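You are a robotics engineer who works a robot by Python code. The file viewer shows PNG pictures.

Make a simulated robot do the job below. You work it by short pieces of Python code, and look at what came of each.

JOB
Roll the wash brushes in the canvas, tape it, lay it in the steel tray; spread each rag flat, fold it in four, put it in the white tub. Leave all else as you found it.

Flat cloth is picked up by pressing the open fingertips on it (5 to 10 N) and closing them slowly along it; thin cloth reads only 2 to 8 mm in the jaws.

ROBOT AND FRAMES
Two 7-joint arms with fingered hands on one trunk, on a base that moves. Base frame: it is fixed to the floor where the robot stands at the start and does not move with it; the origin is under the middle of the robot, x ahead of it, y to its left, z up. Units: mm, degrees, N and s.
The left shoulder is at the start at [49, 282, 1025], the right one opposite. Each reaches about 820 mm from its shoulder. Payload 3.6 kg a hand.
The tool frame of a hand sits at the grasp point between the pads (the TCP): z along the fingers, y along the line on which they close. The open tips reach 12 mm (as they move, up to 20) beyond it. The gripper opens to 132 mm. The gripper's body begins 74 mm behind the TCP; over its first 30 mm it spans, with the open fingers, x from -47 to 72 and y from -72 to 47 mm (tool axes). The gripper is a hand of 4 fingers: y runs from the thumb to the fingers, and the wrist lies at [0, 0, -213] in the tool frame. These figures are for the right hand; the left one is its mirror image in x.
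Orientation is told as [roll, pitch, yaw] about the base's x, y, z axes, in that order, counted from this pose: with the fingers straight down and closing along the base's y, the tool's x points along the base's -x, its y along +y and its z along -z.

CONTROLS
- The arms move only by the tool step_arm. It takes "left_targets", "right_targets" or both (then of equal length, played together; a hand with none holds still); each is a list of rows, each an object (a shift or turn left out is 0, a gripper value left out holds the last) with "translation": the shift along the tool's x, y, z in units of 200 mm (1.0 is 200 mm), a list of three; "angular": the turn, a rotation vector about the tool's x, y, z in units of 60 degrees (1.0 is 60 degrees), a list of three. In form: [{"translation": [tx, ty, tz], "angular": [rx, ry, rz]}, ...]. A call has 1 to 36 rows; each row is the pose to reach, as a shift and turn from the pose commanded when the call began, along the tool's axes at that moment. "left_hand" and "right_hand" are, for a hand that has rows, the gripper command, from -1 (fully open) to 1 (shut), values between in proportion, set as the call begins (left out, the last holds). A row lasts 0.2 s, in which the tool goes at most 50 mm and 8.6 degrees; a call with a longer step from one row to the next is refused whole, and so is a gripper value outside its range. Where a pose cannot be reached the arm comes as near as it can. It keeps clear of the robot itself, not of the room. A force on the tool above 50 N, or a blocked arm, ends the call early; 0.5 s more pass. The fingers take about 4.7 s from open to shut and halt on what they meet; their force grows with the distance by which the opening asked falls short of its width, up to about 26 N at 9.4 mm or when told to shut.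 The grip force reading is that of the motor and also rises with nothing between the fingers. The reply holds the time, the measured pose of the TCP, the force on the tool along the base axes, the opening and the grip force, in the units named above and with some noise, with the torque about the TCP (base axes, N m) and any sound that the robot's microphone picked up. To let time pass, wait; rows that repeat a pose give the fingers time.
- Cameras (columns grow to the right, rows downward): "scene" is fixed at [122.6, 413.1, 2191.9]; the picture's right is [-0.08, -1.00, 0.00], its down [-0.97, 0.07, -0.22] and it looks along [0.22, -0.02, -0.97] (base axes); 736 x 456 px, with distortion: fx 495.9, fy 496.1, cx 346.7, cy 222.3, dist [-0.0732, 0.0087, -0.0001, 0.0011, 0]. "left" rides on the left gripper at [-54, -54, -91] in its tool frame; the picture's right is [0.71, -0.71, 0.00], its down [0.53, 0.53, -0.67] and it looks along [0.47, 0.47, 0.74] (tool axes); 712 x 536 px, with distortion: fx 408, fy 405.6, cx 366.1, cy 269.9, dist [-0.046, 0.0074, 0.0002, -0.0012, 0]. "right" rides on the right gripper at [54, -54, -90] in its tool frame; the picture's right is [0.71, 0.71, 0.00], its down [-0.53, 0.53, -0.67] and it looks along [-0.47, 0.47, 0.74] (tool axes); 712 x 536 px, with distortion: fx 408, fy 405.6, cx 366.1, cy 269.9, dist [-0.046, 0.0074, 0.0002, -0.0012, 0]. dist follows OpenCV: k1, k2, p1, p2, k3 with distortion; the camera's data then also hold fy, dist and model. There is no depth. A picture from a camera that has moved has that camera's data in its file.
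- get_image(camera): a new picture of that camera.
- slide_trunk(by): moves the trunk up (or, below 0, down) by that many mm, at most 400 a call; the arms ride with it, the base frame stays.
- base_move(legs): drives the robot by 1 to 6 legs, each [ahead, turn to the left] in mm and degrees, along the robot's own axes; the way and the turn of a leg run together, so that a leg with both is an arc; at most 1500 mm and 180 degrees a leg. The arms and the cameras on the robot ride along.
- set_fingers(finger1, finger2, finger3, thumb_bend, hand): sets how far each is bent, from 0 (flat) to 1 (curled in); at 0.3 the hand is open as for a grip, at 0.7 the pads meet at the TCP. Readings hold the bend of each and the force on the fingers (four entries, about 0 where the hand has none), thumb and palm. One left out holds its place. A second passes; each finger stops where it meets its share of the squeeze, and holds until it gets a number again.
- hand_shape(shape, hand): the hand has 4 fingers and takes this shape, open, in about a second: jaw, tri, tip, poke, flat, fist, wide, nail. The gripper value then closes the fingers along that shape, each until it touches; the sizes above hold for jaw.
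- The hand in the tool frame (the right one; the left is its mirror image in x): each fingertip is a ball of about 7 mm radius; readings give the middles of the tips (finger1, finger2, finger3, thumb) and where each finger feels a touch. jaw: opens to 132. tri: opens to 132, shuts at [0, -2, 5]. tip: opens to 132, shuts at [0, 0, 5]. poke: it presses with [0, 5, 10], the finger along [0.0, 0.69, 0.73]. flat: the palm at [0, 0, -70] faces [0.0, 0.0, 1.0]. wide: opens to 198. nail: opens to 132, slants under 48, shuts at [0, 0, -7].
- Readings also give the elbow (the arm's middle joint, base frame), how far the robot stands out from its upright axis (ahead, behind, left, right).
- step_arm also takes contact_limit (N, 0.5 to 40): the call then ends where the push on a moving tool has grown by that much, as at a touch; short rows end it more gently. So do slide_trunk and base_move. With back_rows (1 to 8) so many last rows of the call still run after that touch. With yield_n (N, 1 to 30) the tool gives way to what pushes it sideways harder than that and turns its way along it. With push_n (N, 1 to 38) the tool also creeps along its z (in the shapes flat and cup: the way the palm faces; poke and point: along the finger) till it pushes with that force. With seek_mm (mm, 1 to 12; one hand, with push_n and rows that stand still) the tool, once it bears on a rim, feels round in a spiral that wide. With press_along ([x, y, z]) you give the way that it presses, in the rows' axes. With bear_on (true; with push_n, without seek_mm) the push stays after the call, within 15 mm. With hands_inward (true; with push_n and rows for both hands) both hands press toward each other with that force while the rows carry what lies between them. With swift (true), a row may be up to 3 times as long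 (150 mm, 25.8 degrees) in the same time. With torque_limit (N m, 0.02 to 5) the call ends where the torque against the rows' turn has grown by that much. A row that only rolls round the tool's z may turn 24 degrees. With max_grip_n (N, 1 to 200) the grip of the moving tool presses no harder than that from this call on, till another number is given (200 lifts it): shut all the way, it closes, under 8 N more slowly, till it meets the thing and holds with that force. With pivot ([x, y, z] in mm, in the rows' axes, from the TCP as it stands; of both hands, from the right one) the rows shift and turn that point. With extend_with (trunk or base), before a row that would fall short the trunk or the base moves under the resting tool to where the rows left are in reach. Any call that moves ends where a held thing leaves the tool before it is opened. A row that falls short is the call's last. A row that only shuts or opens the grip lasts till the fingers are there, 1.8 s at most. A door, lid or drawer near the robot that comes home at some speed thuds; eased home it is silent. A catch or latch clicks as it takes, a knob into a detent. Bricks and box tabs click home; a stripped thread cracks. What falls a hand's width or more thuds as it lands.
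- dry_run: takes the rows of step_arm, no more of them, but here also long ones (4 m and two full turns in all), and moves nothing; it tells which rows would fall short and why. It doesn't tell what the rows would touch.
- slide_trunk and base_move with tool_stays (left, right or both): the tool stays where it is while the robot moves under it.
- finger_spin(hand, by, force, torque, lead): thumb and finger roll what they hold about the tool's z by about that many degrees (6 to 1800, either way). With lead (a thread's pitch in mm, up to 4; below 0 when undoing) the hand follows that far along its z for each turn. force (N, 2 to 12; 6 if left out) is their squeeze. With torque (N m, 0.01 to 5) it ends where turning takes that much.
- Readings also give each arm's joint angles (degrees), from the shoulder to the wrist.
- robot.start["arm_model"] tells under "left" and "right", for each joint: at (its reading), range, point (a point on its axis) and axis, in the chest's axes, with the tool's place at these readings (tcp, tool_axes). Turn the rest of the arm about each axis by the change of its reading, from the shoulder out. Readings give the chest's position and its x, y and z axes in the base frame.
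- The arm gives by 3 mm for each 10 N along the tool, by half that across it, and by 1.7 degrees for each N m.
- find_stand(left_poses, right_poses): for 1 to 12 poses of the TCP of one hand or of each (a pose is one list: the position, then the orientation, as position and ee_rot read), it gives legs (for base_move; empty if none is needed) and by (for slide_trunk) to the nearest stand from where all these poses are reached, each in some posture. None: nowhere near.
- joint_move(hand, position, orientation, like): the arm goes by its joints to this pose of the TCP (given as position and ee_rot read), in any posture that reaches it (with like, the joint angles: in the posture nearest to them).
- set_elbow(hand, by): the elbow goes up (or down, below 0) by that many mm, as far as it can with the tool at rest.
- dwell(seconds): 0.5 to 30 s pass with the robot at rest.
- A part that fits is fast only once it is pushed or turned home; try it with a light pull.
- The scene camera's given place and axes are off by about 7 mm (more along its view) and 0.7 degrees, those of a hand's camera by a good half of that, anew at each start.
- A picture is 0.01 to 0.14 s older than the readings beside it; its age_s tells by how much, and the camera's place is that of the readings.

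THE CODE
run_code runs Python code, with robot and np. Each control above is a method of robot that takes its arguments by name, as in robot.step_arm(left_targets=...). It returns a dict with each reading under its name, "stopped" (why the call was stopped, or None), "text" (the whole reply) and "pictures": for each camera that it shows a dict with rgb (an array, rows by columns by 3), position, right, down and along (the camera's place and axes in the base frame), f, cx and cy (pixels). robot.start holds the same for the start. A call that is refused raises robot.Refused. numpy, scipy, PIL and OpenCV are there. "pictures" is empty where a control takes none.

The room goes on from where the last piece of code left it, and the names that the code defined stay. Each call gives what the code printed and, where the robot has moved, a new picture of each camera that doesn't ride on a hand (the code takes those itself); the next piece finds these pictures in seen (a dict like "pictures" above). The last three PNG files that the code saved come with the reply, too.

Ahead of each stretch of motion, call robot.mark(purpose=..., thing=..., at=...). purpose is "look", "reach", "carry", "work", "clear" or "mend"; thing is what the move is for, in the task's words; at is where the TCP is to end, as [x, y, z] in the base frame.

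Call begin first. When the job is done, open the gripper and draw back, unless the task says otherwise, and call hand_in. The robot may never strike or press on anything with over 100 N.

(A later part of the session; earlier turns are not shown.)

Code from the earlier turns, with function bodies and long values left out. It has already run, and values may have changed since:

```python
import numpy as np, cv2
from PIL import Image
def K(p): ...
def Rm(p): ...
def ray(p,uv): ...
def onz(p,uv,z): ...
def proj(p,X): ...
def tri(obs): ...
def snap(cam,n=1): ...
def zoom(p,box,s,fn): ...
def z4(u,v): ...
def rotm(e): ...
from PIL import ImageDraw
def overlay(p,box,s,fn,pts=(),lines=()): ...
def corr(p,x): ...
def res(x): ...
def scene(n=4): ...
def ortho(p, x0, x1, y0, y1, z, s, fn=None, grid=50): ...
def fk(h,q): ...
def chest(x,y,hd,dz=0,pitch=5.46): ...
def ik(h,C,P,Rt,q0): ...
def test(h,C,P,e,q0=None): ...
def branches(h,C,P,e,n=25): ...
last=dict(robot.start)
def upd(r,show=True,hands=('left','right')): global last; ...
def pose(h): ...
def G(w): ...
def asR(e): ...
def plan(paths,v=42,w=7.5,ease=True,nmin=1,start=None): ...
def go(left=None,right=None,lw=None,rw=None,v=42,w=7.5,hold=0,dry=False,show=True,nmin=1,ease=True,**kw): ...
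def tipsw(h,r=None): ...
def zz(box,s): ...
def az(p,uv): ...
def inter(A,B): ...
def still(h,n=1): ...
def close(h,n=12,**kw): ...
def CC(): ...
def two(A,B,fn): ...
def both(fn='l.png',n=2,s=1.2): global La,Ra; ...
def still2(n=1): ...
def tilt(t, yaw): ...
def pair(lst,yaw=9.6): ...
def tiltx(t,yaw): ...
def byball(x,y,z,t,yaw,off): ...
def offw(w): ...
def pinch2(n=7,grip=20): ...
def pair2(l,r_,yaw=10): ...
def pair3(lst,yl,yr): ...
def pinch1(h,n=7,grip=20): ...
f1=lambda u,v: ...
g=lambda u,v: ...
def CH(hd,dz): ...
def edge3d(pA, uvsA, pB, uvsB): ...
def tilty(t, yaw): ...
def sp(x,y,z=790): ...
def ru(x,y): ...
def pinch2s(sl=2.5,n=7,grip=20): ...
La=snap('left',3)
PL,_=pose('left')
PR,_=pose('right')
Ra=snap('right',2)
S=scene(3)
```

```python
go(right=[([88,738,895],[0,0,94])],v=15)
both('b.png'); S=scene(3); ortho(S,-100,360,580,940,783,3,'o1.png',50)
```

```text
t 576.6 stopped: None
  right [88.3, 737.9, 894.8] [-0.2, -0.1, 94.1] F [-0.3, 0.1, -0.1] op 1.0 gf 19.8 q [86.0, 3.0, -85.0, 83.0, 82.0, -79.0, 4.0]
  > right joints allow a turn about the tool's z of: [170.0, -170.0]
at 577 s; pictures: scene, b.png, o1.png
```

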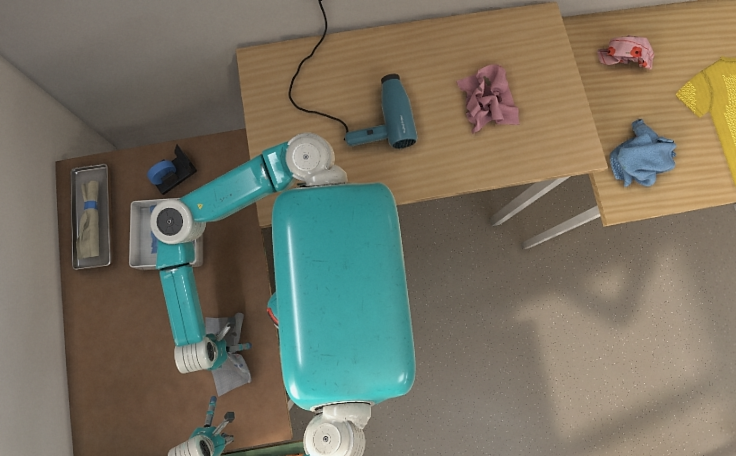

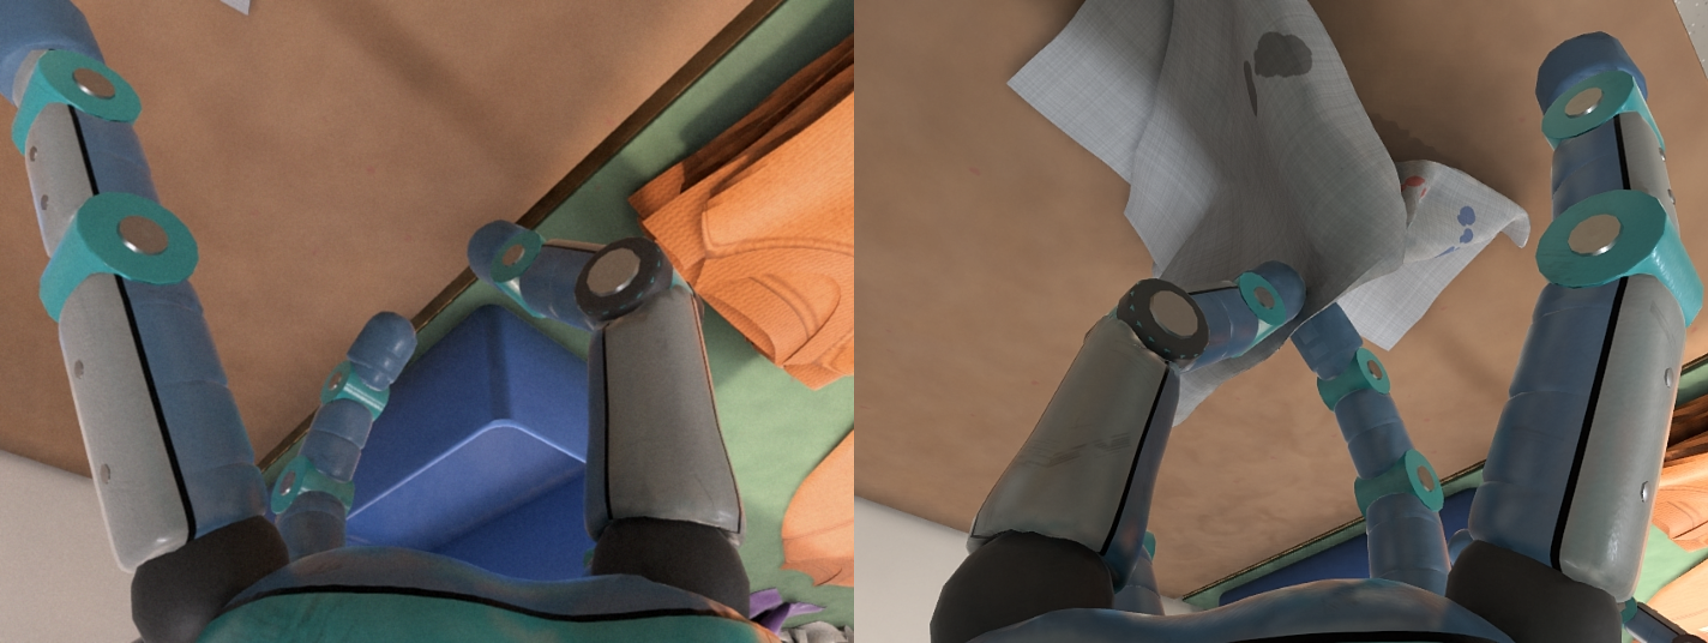

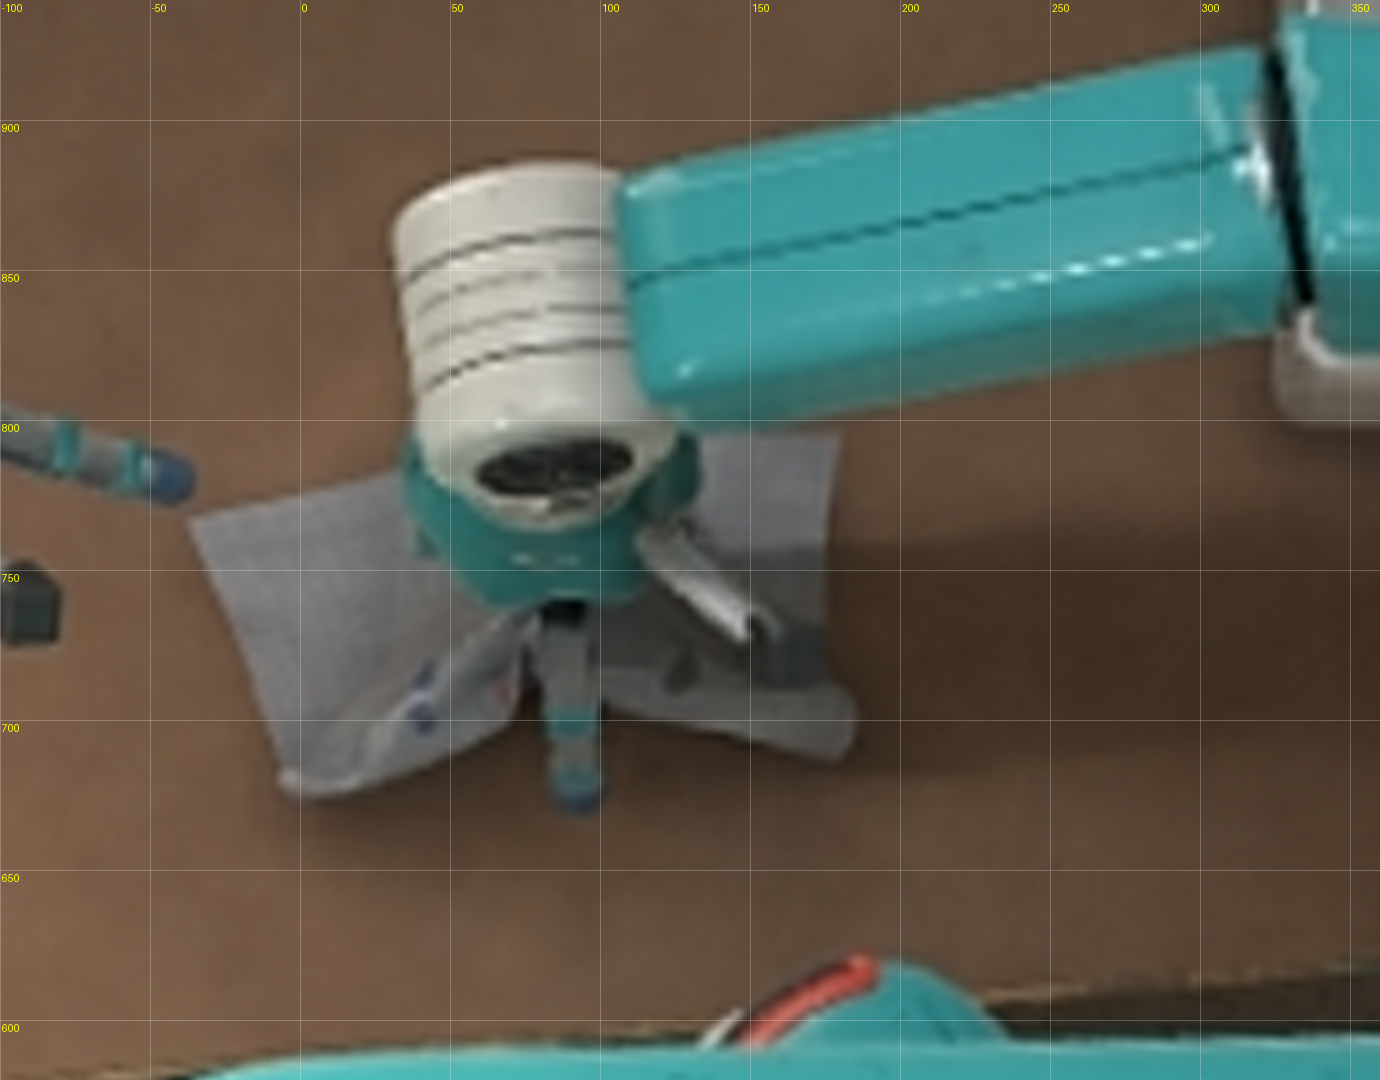

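```python
robot.mark(purpose='mend',thing='grey rag (set back, re-hang by the fold)',at=[88,745,812])
go(right=[([88,745,812],[0,0,94])],v=20)
go(right=[([88,745,818],[0,0,94])],rw=30,nmin=4,ease=False)
go(right=[([92,742,860],[0,0,85]),([215,725,870],[0,0,10])],left=[([-110,735,895],[0,0,0]),([-70,700,875],[0,0,0])],lw=28)
both('b.png'); S=scene(3); ortho(S,-100,360,580,940,784,3,'o1.png',50)
```

```text
t 578.2 stopped: None
  right [87.2, 745.1, 812.1] [0.3, -0.1, 94.0] F [-0.2, 0.0, 0.1] op 1.0 gf 20.0 q [78.0, -2.0, -92.0, 73.0, 78.0, -71.0, -1.0]
  > right joints allow a turn about the tool's z of: [180.0, -170.0]
t 579.5 stopped: None
  right [88.4, 744.2, 818.1] [-0.2, 0.0, 94.1] F [-0.3, 0.2, 0.2] op 31.8 gf 0.1 q [79.0, -1.0, -92.0, 73.0, 78.0, -72.0, -1.0]
  > right joints allow a turn about the tool's z of: [180.0, -170.0]
t 582.7 stopped: None
  left [-70.0, 700.0, 875.1] [-0.2, 0.1, 0.1] F [-0.4, -0.3, 0.4] op 30.4 gf 0.1 q [73.0, 68.0, -98.0, 134.0, -112.0, 66.0, -96.0]
  right [214.8, 725.3, 869.6] [-0.1, 0.0, 9.8] F [-0.5, 0.1, 0.2] op 31.8 gf 0.1 q [75.0, 24.0, -86.0, 109.0, 72.0, -80.0, 92.0]
  > left joints allow a turn about the tool's z of: [80.0, -290.0]
  > right joints allow a turn about the tool's z of: [100.0, -270.0]
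at 583 s; pictures: scene, b.png, o1.png
```

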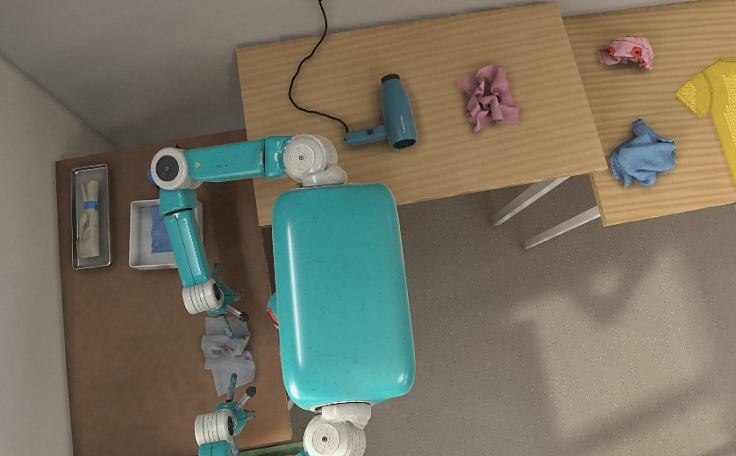

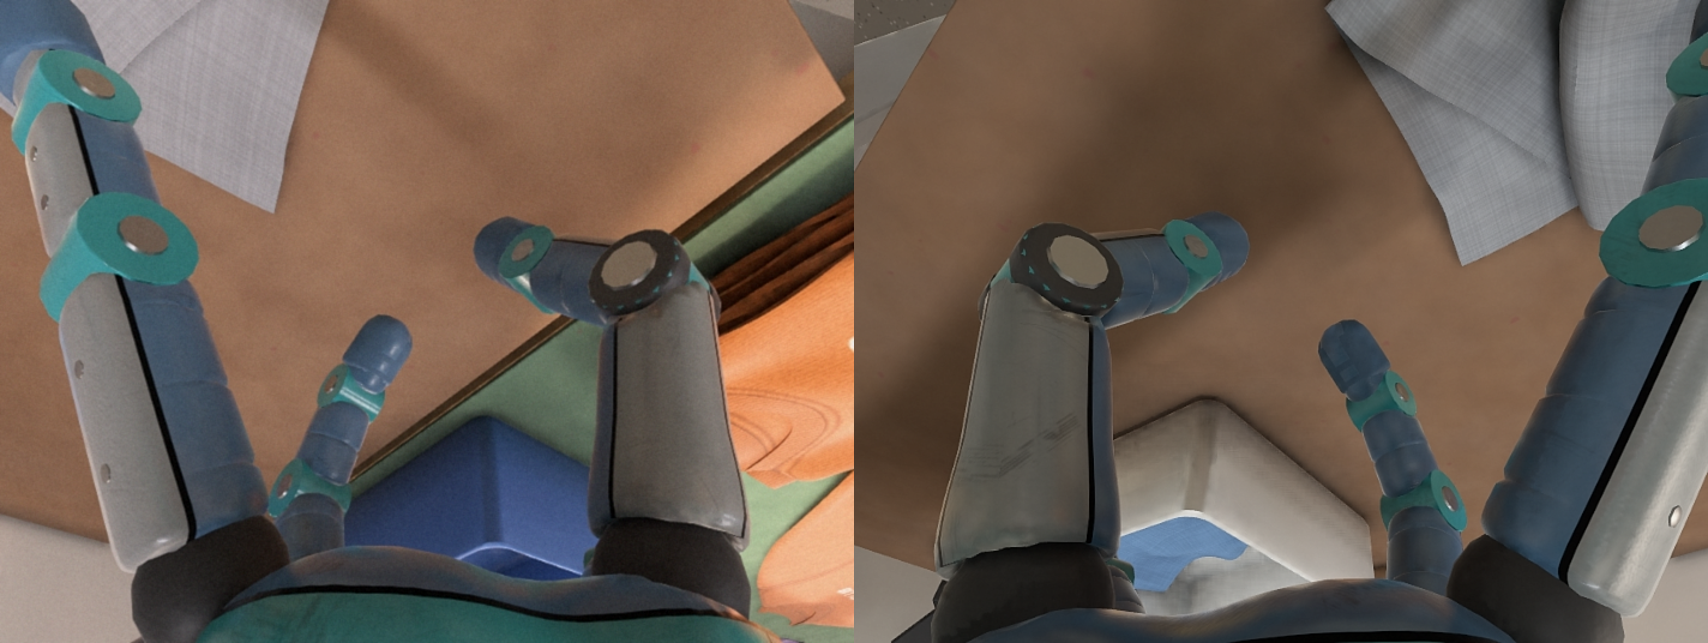

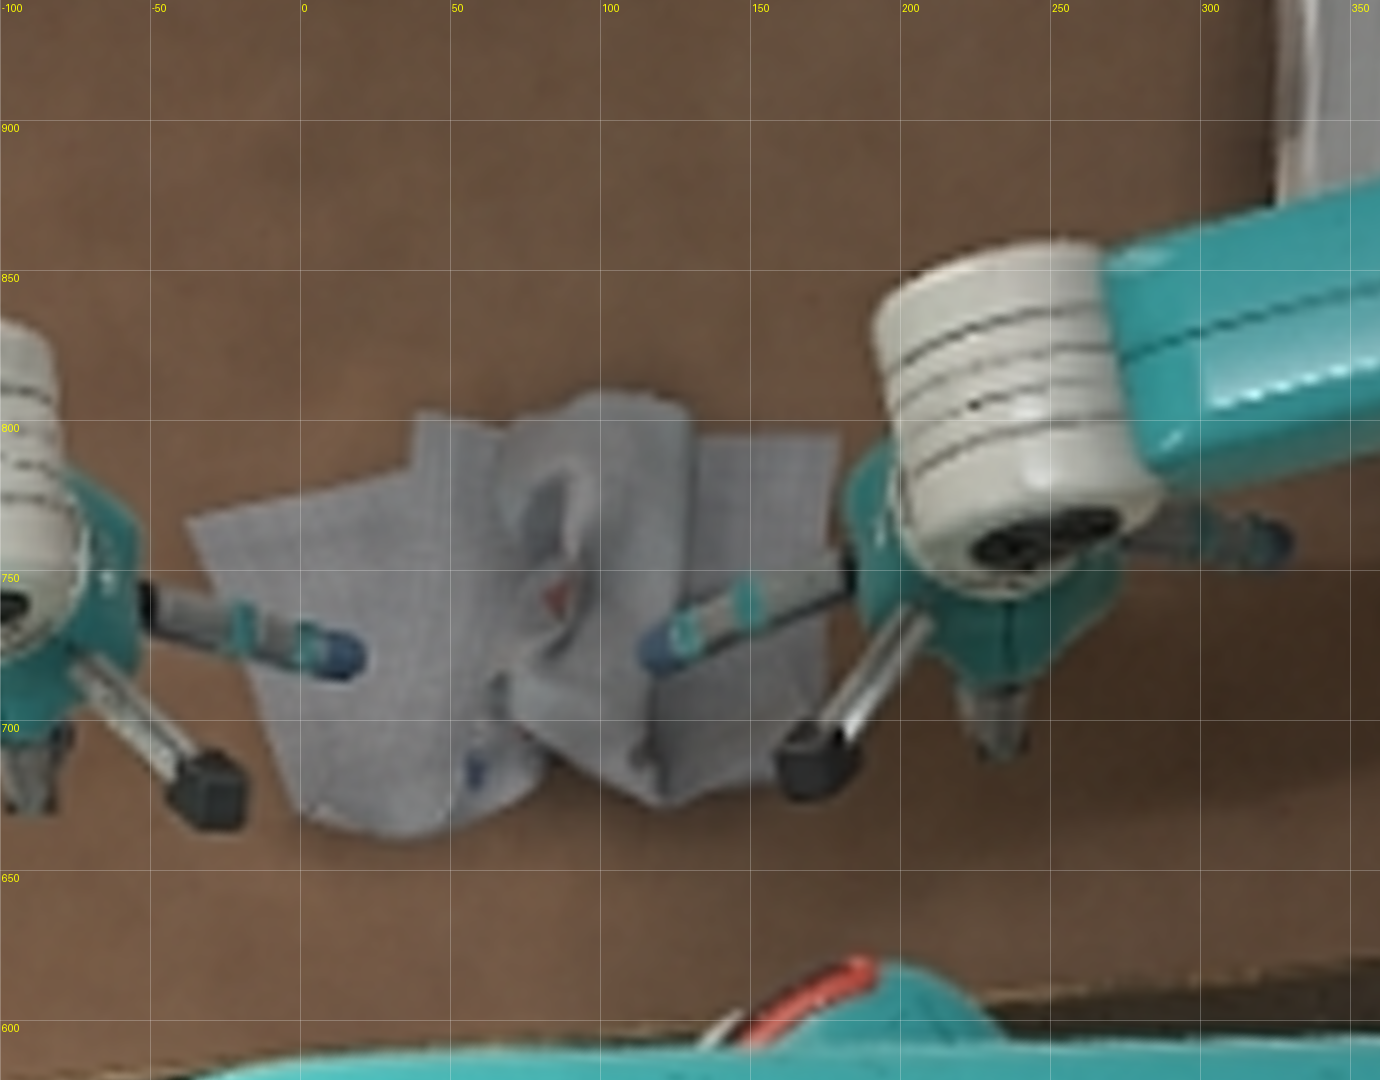

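```python
import inspect
print(pose('left'),pose('right'))
S=scene('s.png') if False else None
```

```text
(array([-70. , 700. , 875.1]), array([[-1., -0., -0.],
       [-0.,  1., -0.],
       [ 0., -0., -1.]])) (array([214.8, 725.3, 869.6]), array([[-1. , -0.2,  0. ],
       [-0.2,  1. , -0. ],
       [ 0. , -0. , -1. ]]))
at 583 s; pictures: none, as the robot has not moved
```

```python
S=scene(6)
ortho(S,-150,350,580,950,783,2.4,'s.png')
both('l.png',n=3)
Image.fromarray(S['rgb']).resize((1472,912),Image.BICUBIC).save('full.png')
```

```text
at 583 s; pictures: s.png, l.png, full.png
```

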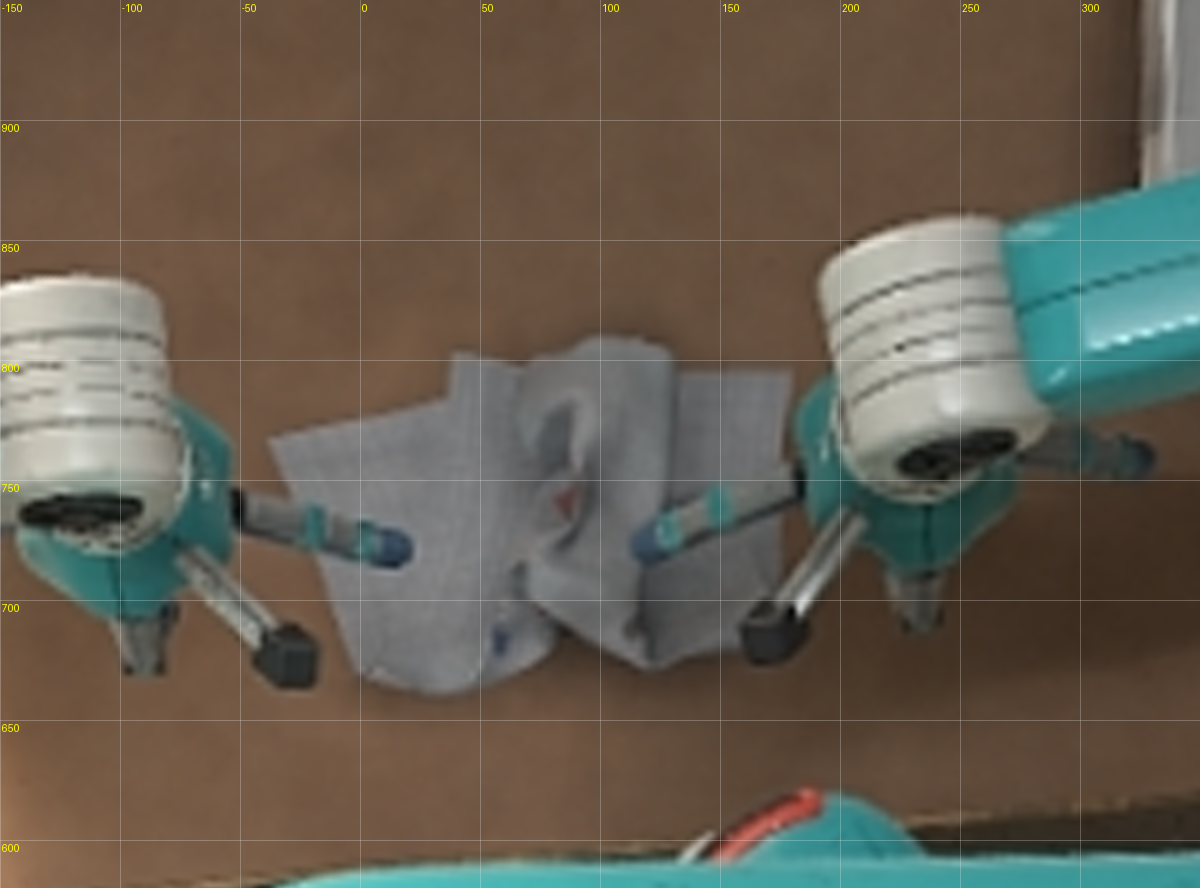

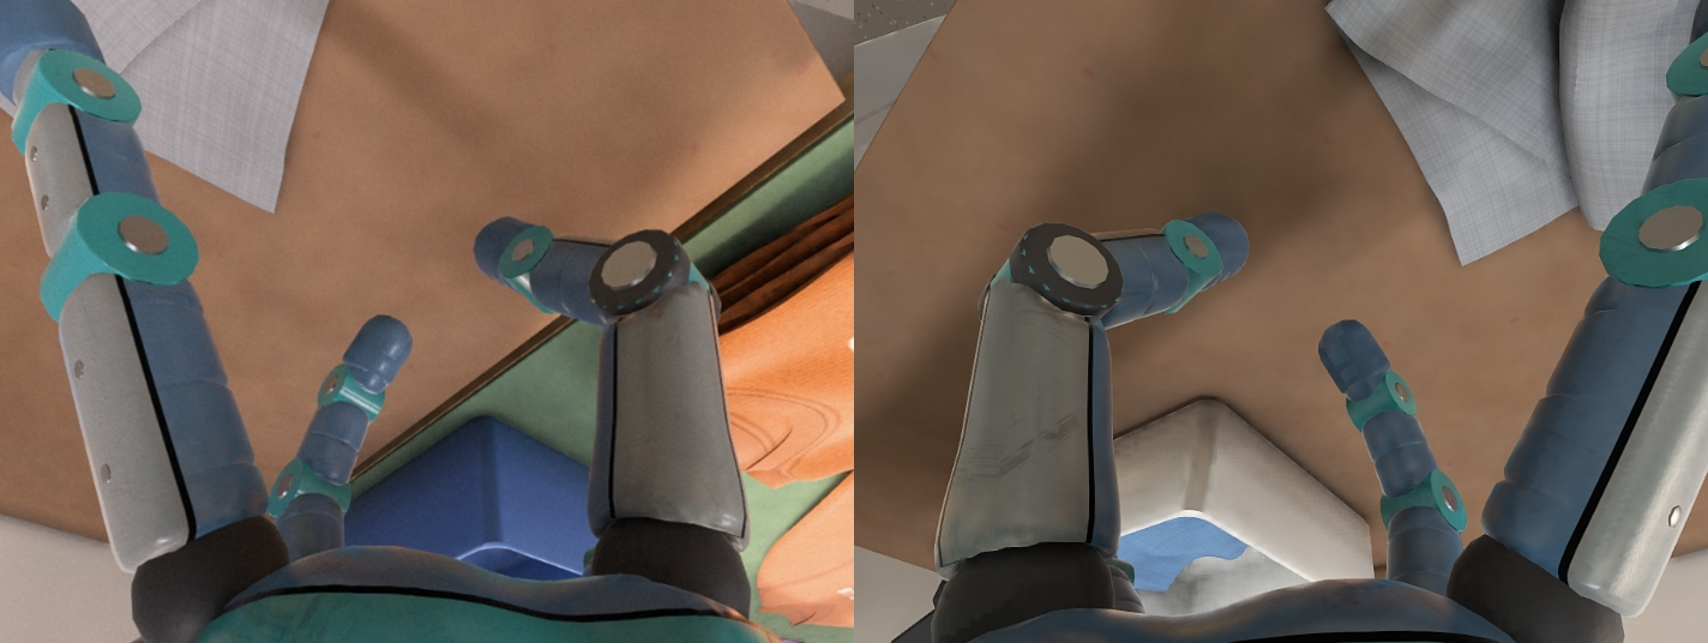

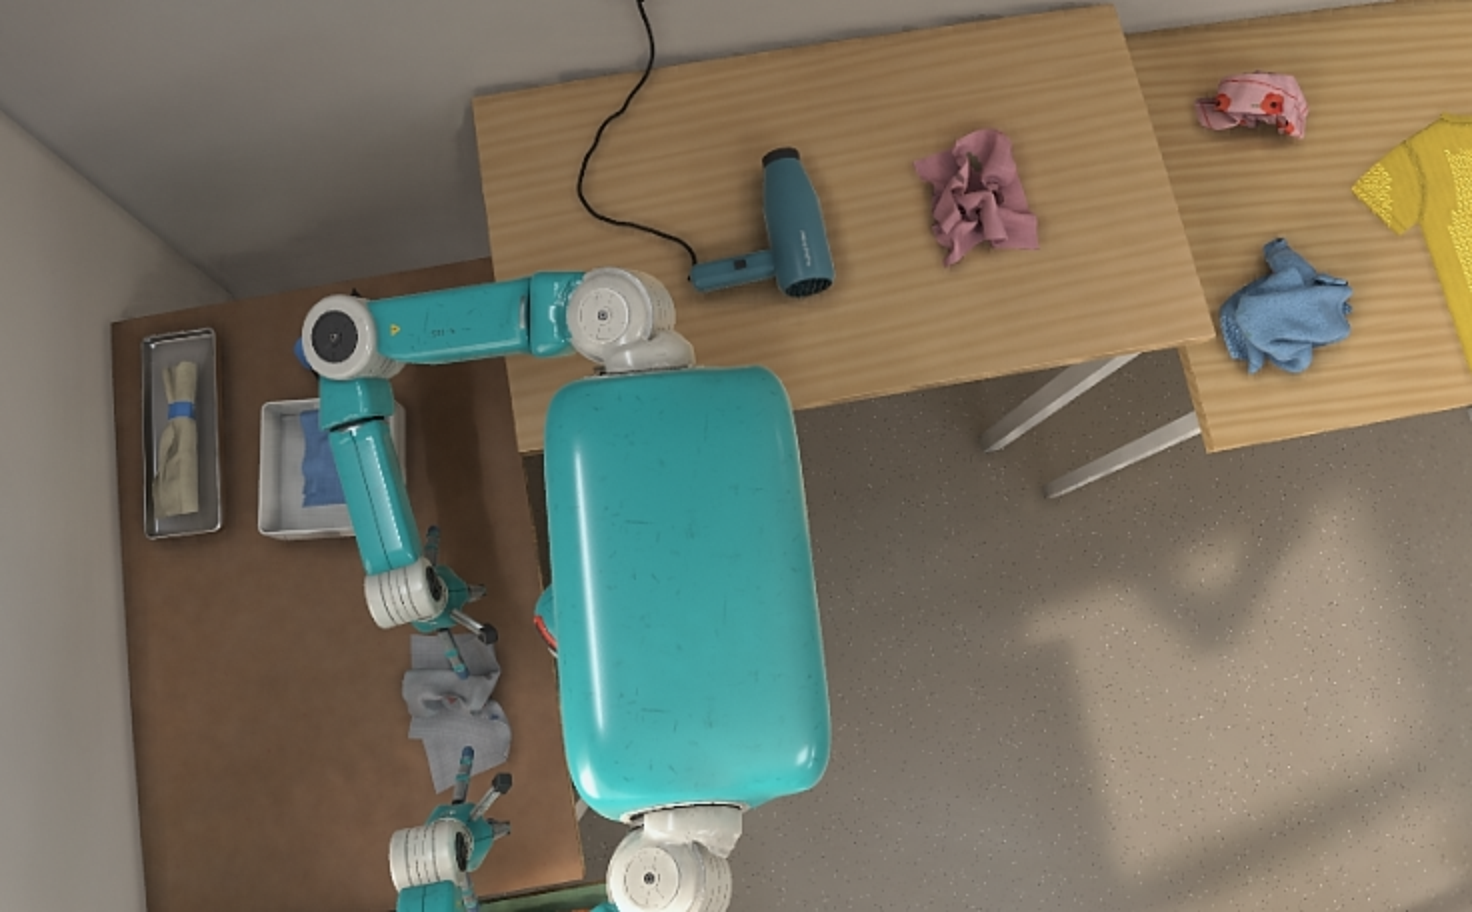

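```python
A=ortho(La,-100,150,620,850,783,3.2); B=ortho(Ra,50,300,620,850,787,3.2); two(A,B,'o.png')
print(np.round(tipsw('left')),np.round(tipsw('right')))
r=go(left=[((10,680,830),[0,0,22]),((10,680,795),[0,0,22])],right=[((159,694,834),[0,0,22]),((159,694,799),[0,0,22])],dry=True)
import cv2
I=ortho(S,-70,220,630,840,783,5,None,grid=0); a=np.array(I).astype(float); a=np.clip((a-70)*2.6,0,255).astype(np.uint8); Image.fromarray(a).save('s.png')
```

```text
[[  22.  701.  880.]
 [ -70.  721.  871.]
 [-166.  700.  884.]
 [ -70.  679.  870.]] [[120. 709. 880.]
 [211. 747. 865.]
 [310. 742. 880.]
 [218. 704. 865.]]
rows 5 every row is in reach
left fingertips at the last pose, as now bent (base frame): [[95.0, 715.0, 800.0], [2.0, 700.0, 789.0], [-79.0, 644.0, 804.0], [18.0, 661.0, 789.0]]
right fingertips at the last pose, as now bent (base frame): [[70.0, 658.0, 809.0], [150.0, 714.0, 794.0], [248.0, 730.0, 809.0], [167.0, 674.0, 794.0]]
at 583 s; pictures: scene, o.png, s.png
```

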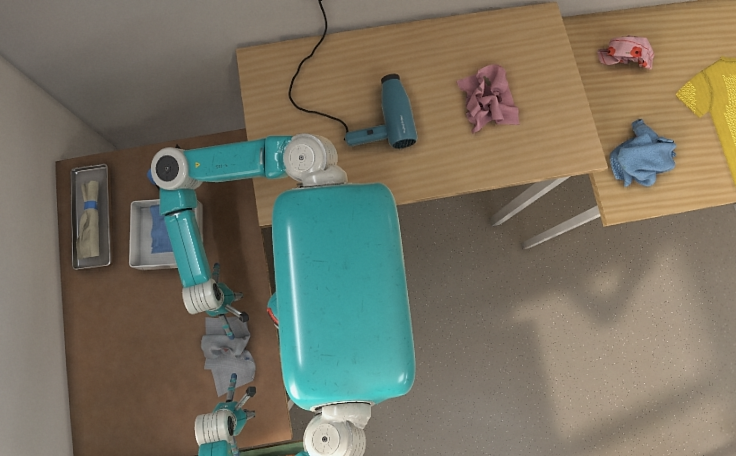

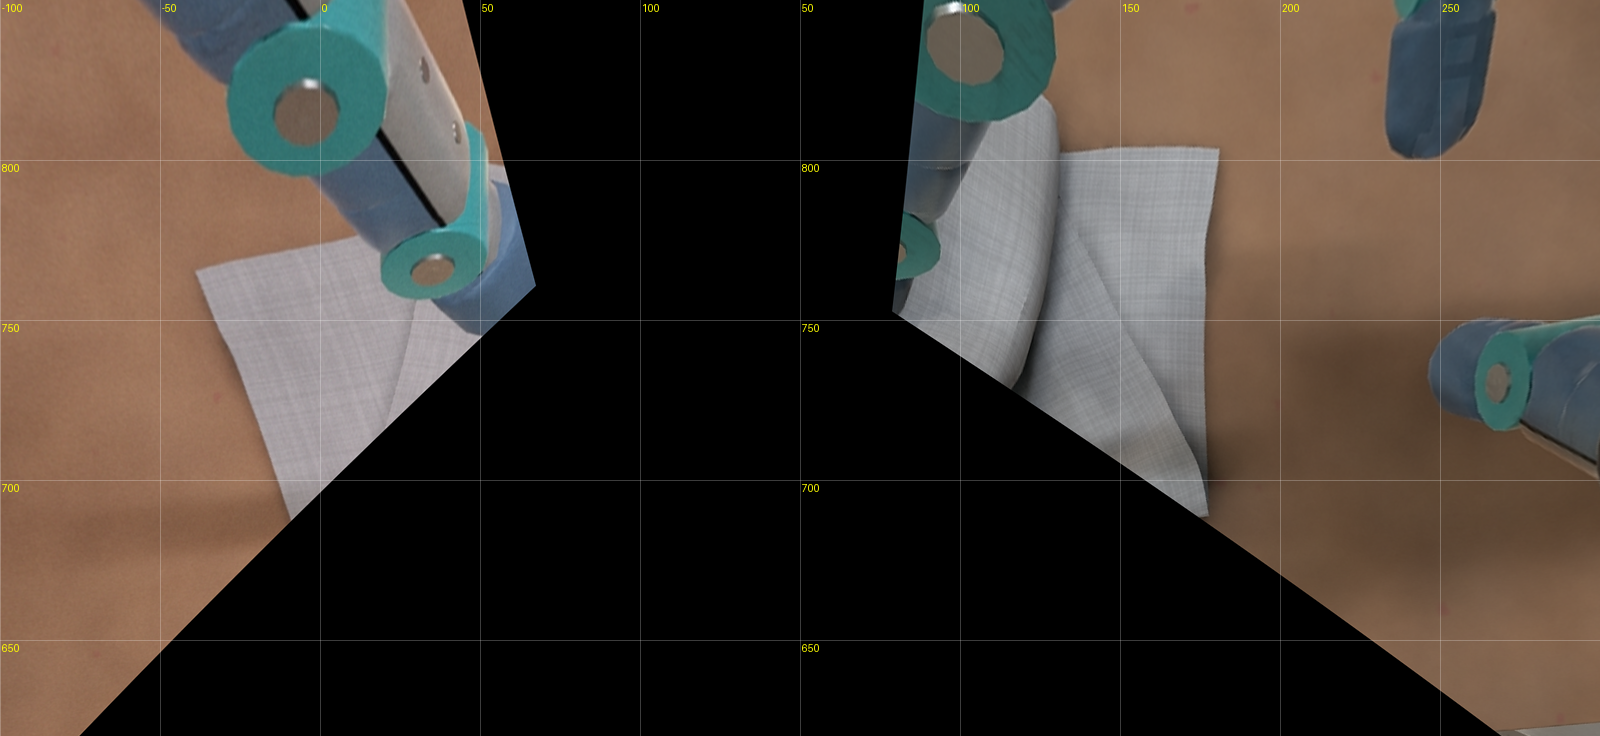

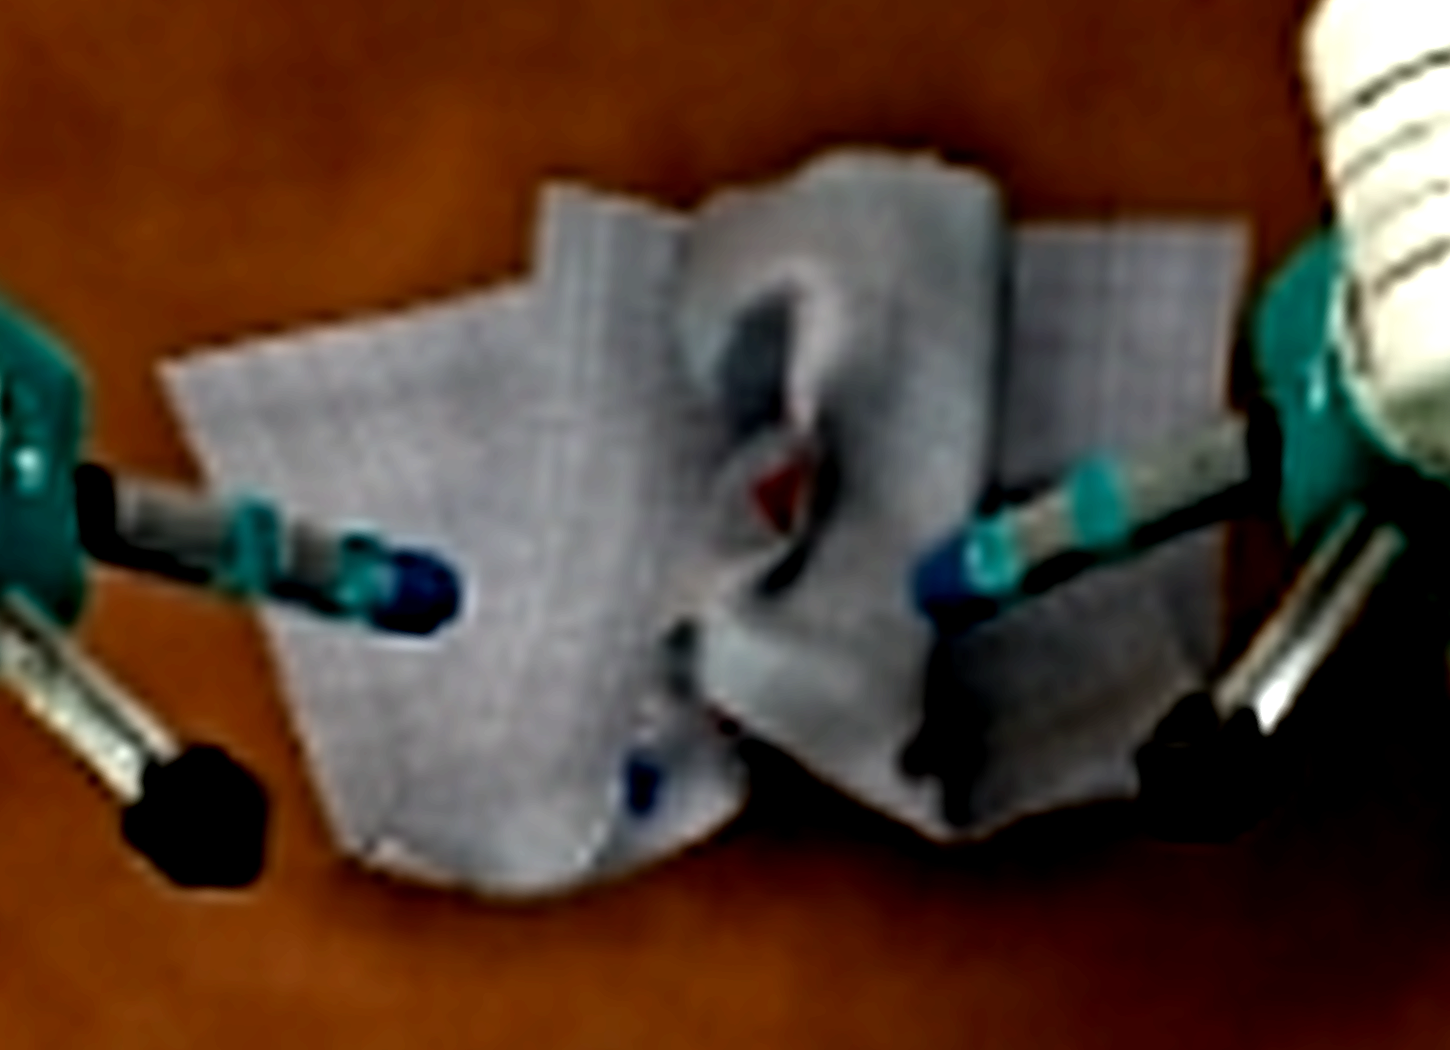

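```python
robot.mark(purpose='mend',thing='grey rag',at=[158,694,800])
r=go(right=[((175,700,845),[0,0,14]),((158,694,812),[0,0,15])],v=34)
Ra=snap('right',3)
B=ortho(Ra,80,260,630,810,790,4.5)
d=ImageDraw.Draw(B)
for t in tipsw('right'):
    x=(t[0]-80)*4.5;y=(810-t[1])*4.5; d.ellipse([x-30,y-30,x+30,y+30],outline='red')
two(Image.fromarray(Ra['rgb']).resize((1068,804)),B,'o.png')
```

```text
t 584.0 stopped: None
  right [158.0, 694.1, 812.1] [0.2, -0.1, 15.3] F [-0.3, 0.0, 0.2] op 31.8 gf 0.0 q [71.0, 11.0, -91.0, 98.0, 66.0, -78.0, 90.0]
  > right joints allow a turn about the tool's z of: [110.0, -270.0]
at 584 s; pictures: scene, o.png
```

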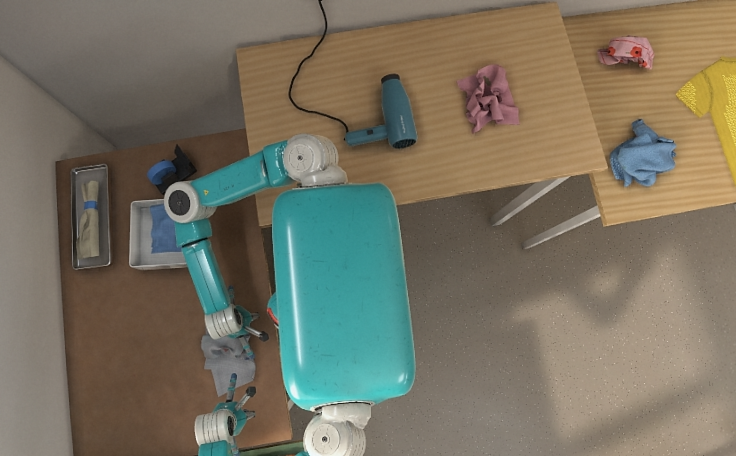

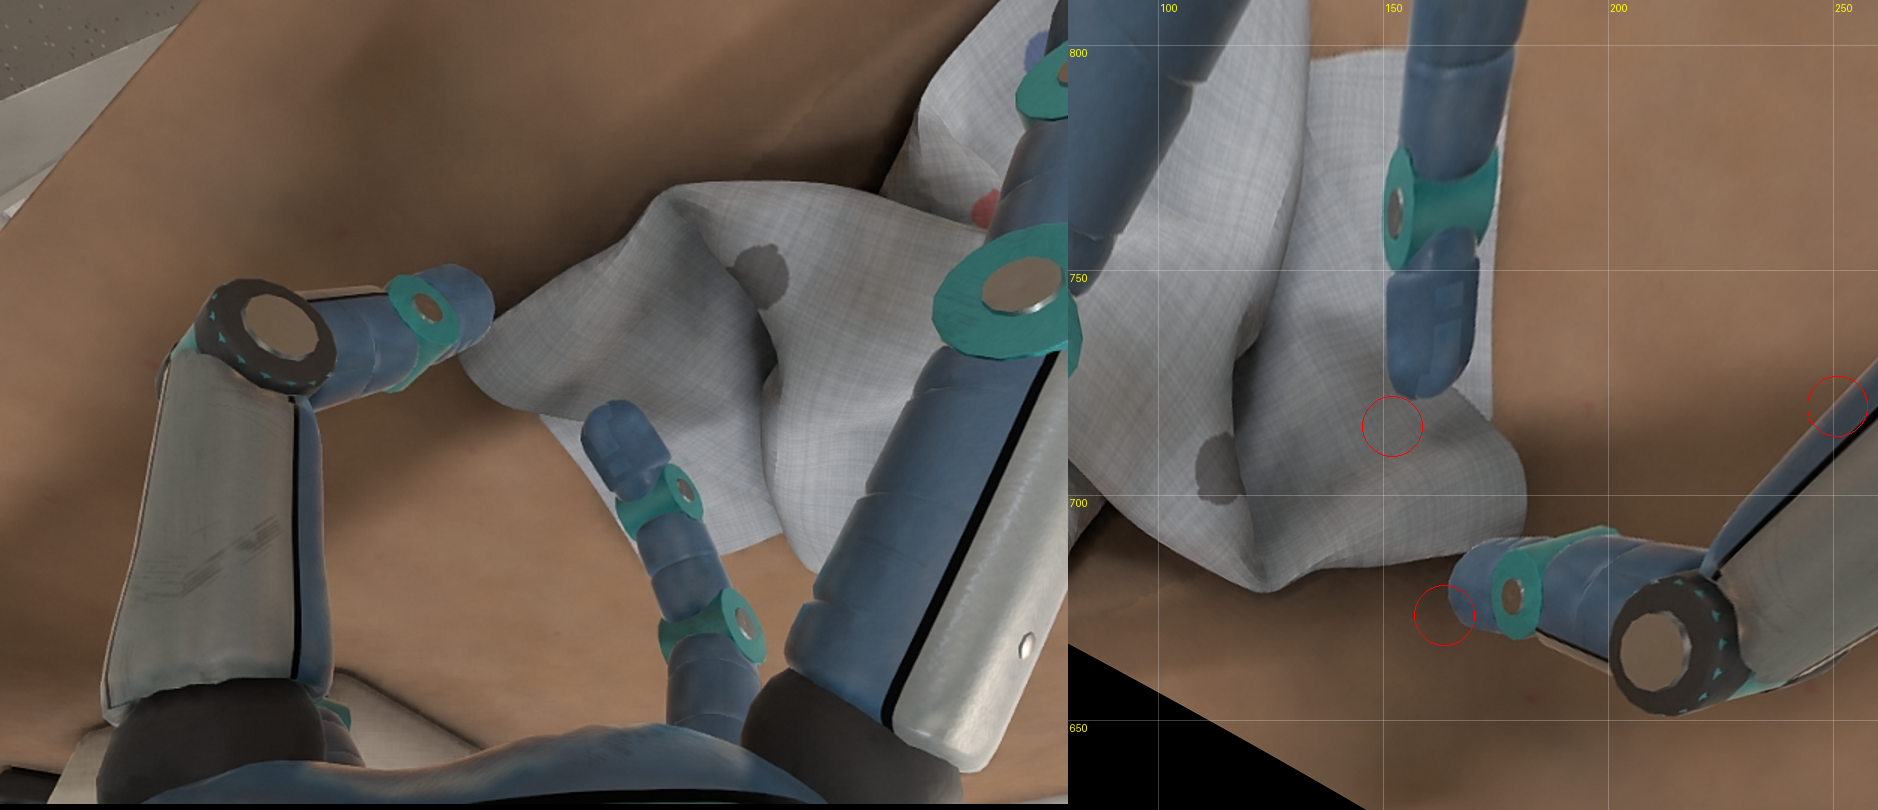

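```python
r=go(right=[((158,693,799),[0,0,15])],v=20,show=False)
pinch1('right',n=7)
robot.mark(purpose='mend',thing='grey rag',at=[215,700,850])
r=go(right=[((162,694,815),[0,0,14]),((215,700,850),[0,0,4])],v=22)
S=scene(4); Ra=snap('right',2)
two(Image.fromarray(Ra['rgb']).resize((1068,804)),ortho(S,-100,300,600,900,783,2.6),'o.png')
```

```text
t 588.7 stopped: None
  right [157.3, 693.1, 796.7] [0.0, 0.2, 14.8] F [-0.6, 0.5, 7.8] op 0.0 gf 19.8 q [69.0, 10.0, -92.0, 96.0, 65.0, -76.0, 90.0]
  > right joints allow a turn about the tool's z of: [110.0, -270.0]
t 590.2 stopped: None
  right [215.8, 699.0, 847.6] [-0.2, 0.0, 4.2] F [-0.3, 0.3, -0.3] op 0.0 gf 20.0 q [70.0, 22.0, -87.0, 111.0, 67.0, -82.0, 101.0]
  > right joints allow a turn about the tool's z of: [90.0, -280.0]
at 590 s; pictures: scene
```

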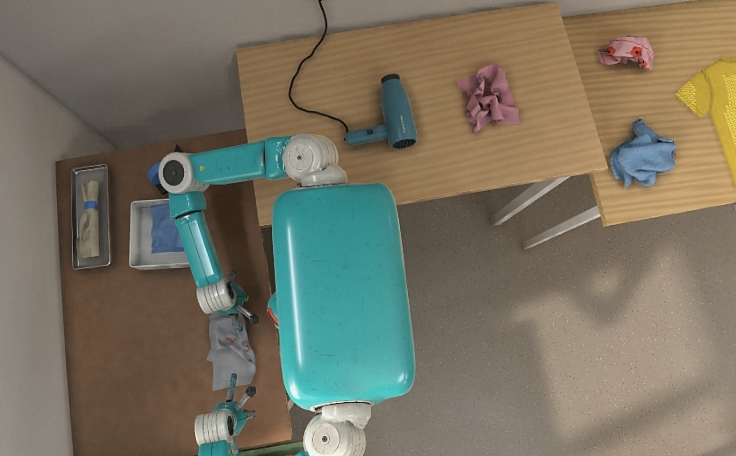

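```python
La=snap('left',2)
two(Image.fromarray(Ra['rgb']).resize((1068,804)),ortho(S,-100,300,600,900,783,2.6),'o2.png')
I=ortho(S,-70,220,630,840,783,5,None,grid=25); a=np.array(I).astype(float); a=np.clip((a-60)*2.2,0,255).astype(np.uint8); Image.fromarray(a).save('s2.png')
```

```text
at 590 s; pictures: s2.png
```

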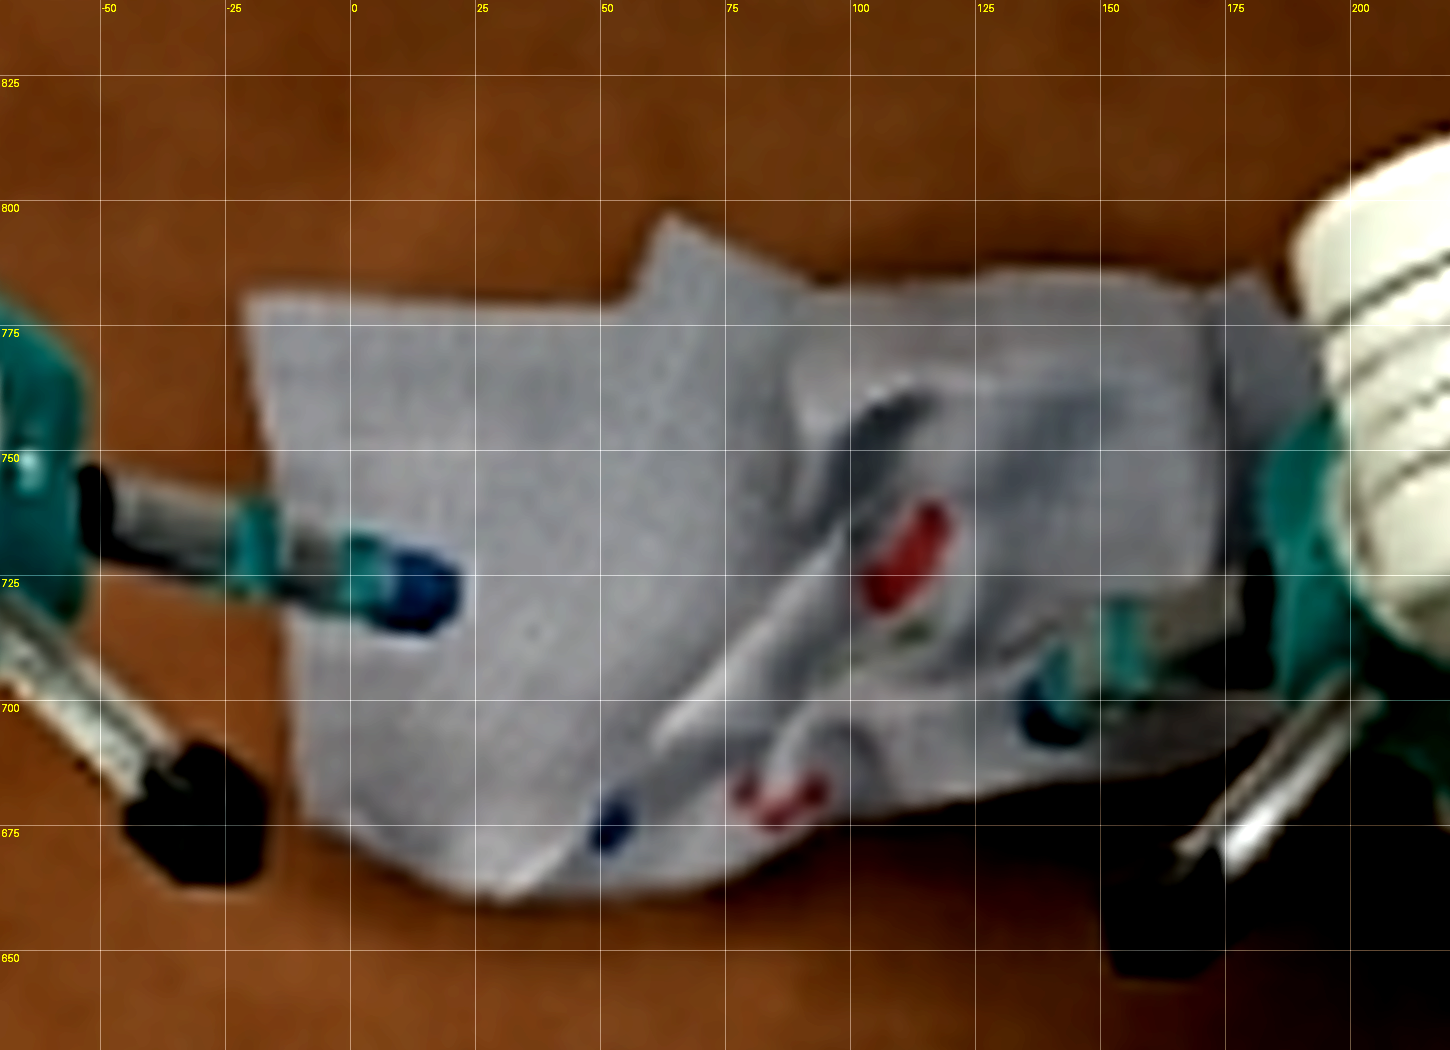

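```python
robot.mark(purpose='mend',thing='grey rag',at=[12,672,795])
r=go(left=[((-10,676,845),[0,0,-12]),((12,672,809),[0,0,-17])],v=36)
La=snap('left',3)
def hv(h,p,z,fn='hv.png',R=90,s=4.5):
    P,_=pose(h)
    B=ortho(p,P[0]-R,P[0]+R,P[1]-R,P[1]+R,z,s,grid=25)
    d=ImageDraw.Draw(B)
    for t in tipsw(h):
        x=(t[0]-P[0]+R)*s;y=(P[1]+R-t[1])*s; d.ellipse([x-7*s,y-7*s,x+7*s,y+7*s],outline='red')
    I=Image.new('RGB',(1068+B.width,max(804,B.height))); I.paste(Image.fromarray(p['rgb']).resize((1068,804),Image.BICUBIC),(0,0)); I.paste(B,(1068,0)); I.save(fn)
hv('left',La,786)
```

```text
t 591.6 stopped: None
  left [11.9, 671.9, 808.6] [-0.2, 0.1, -16.8] F [-0.3, -0.4, 0.4] op 30.4 gf 0.0 q [68.0, 47.0, -101.0, 128.0, -123.0, 68.0, -95.0]
  > left joints allow a turn about the tool's z of: [130.0, -310.0]
at 592 s; pictures: scene, hv.png
```

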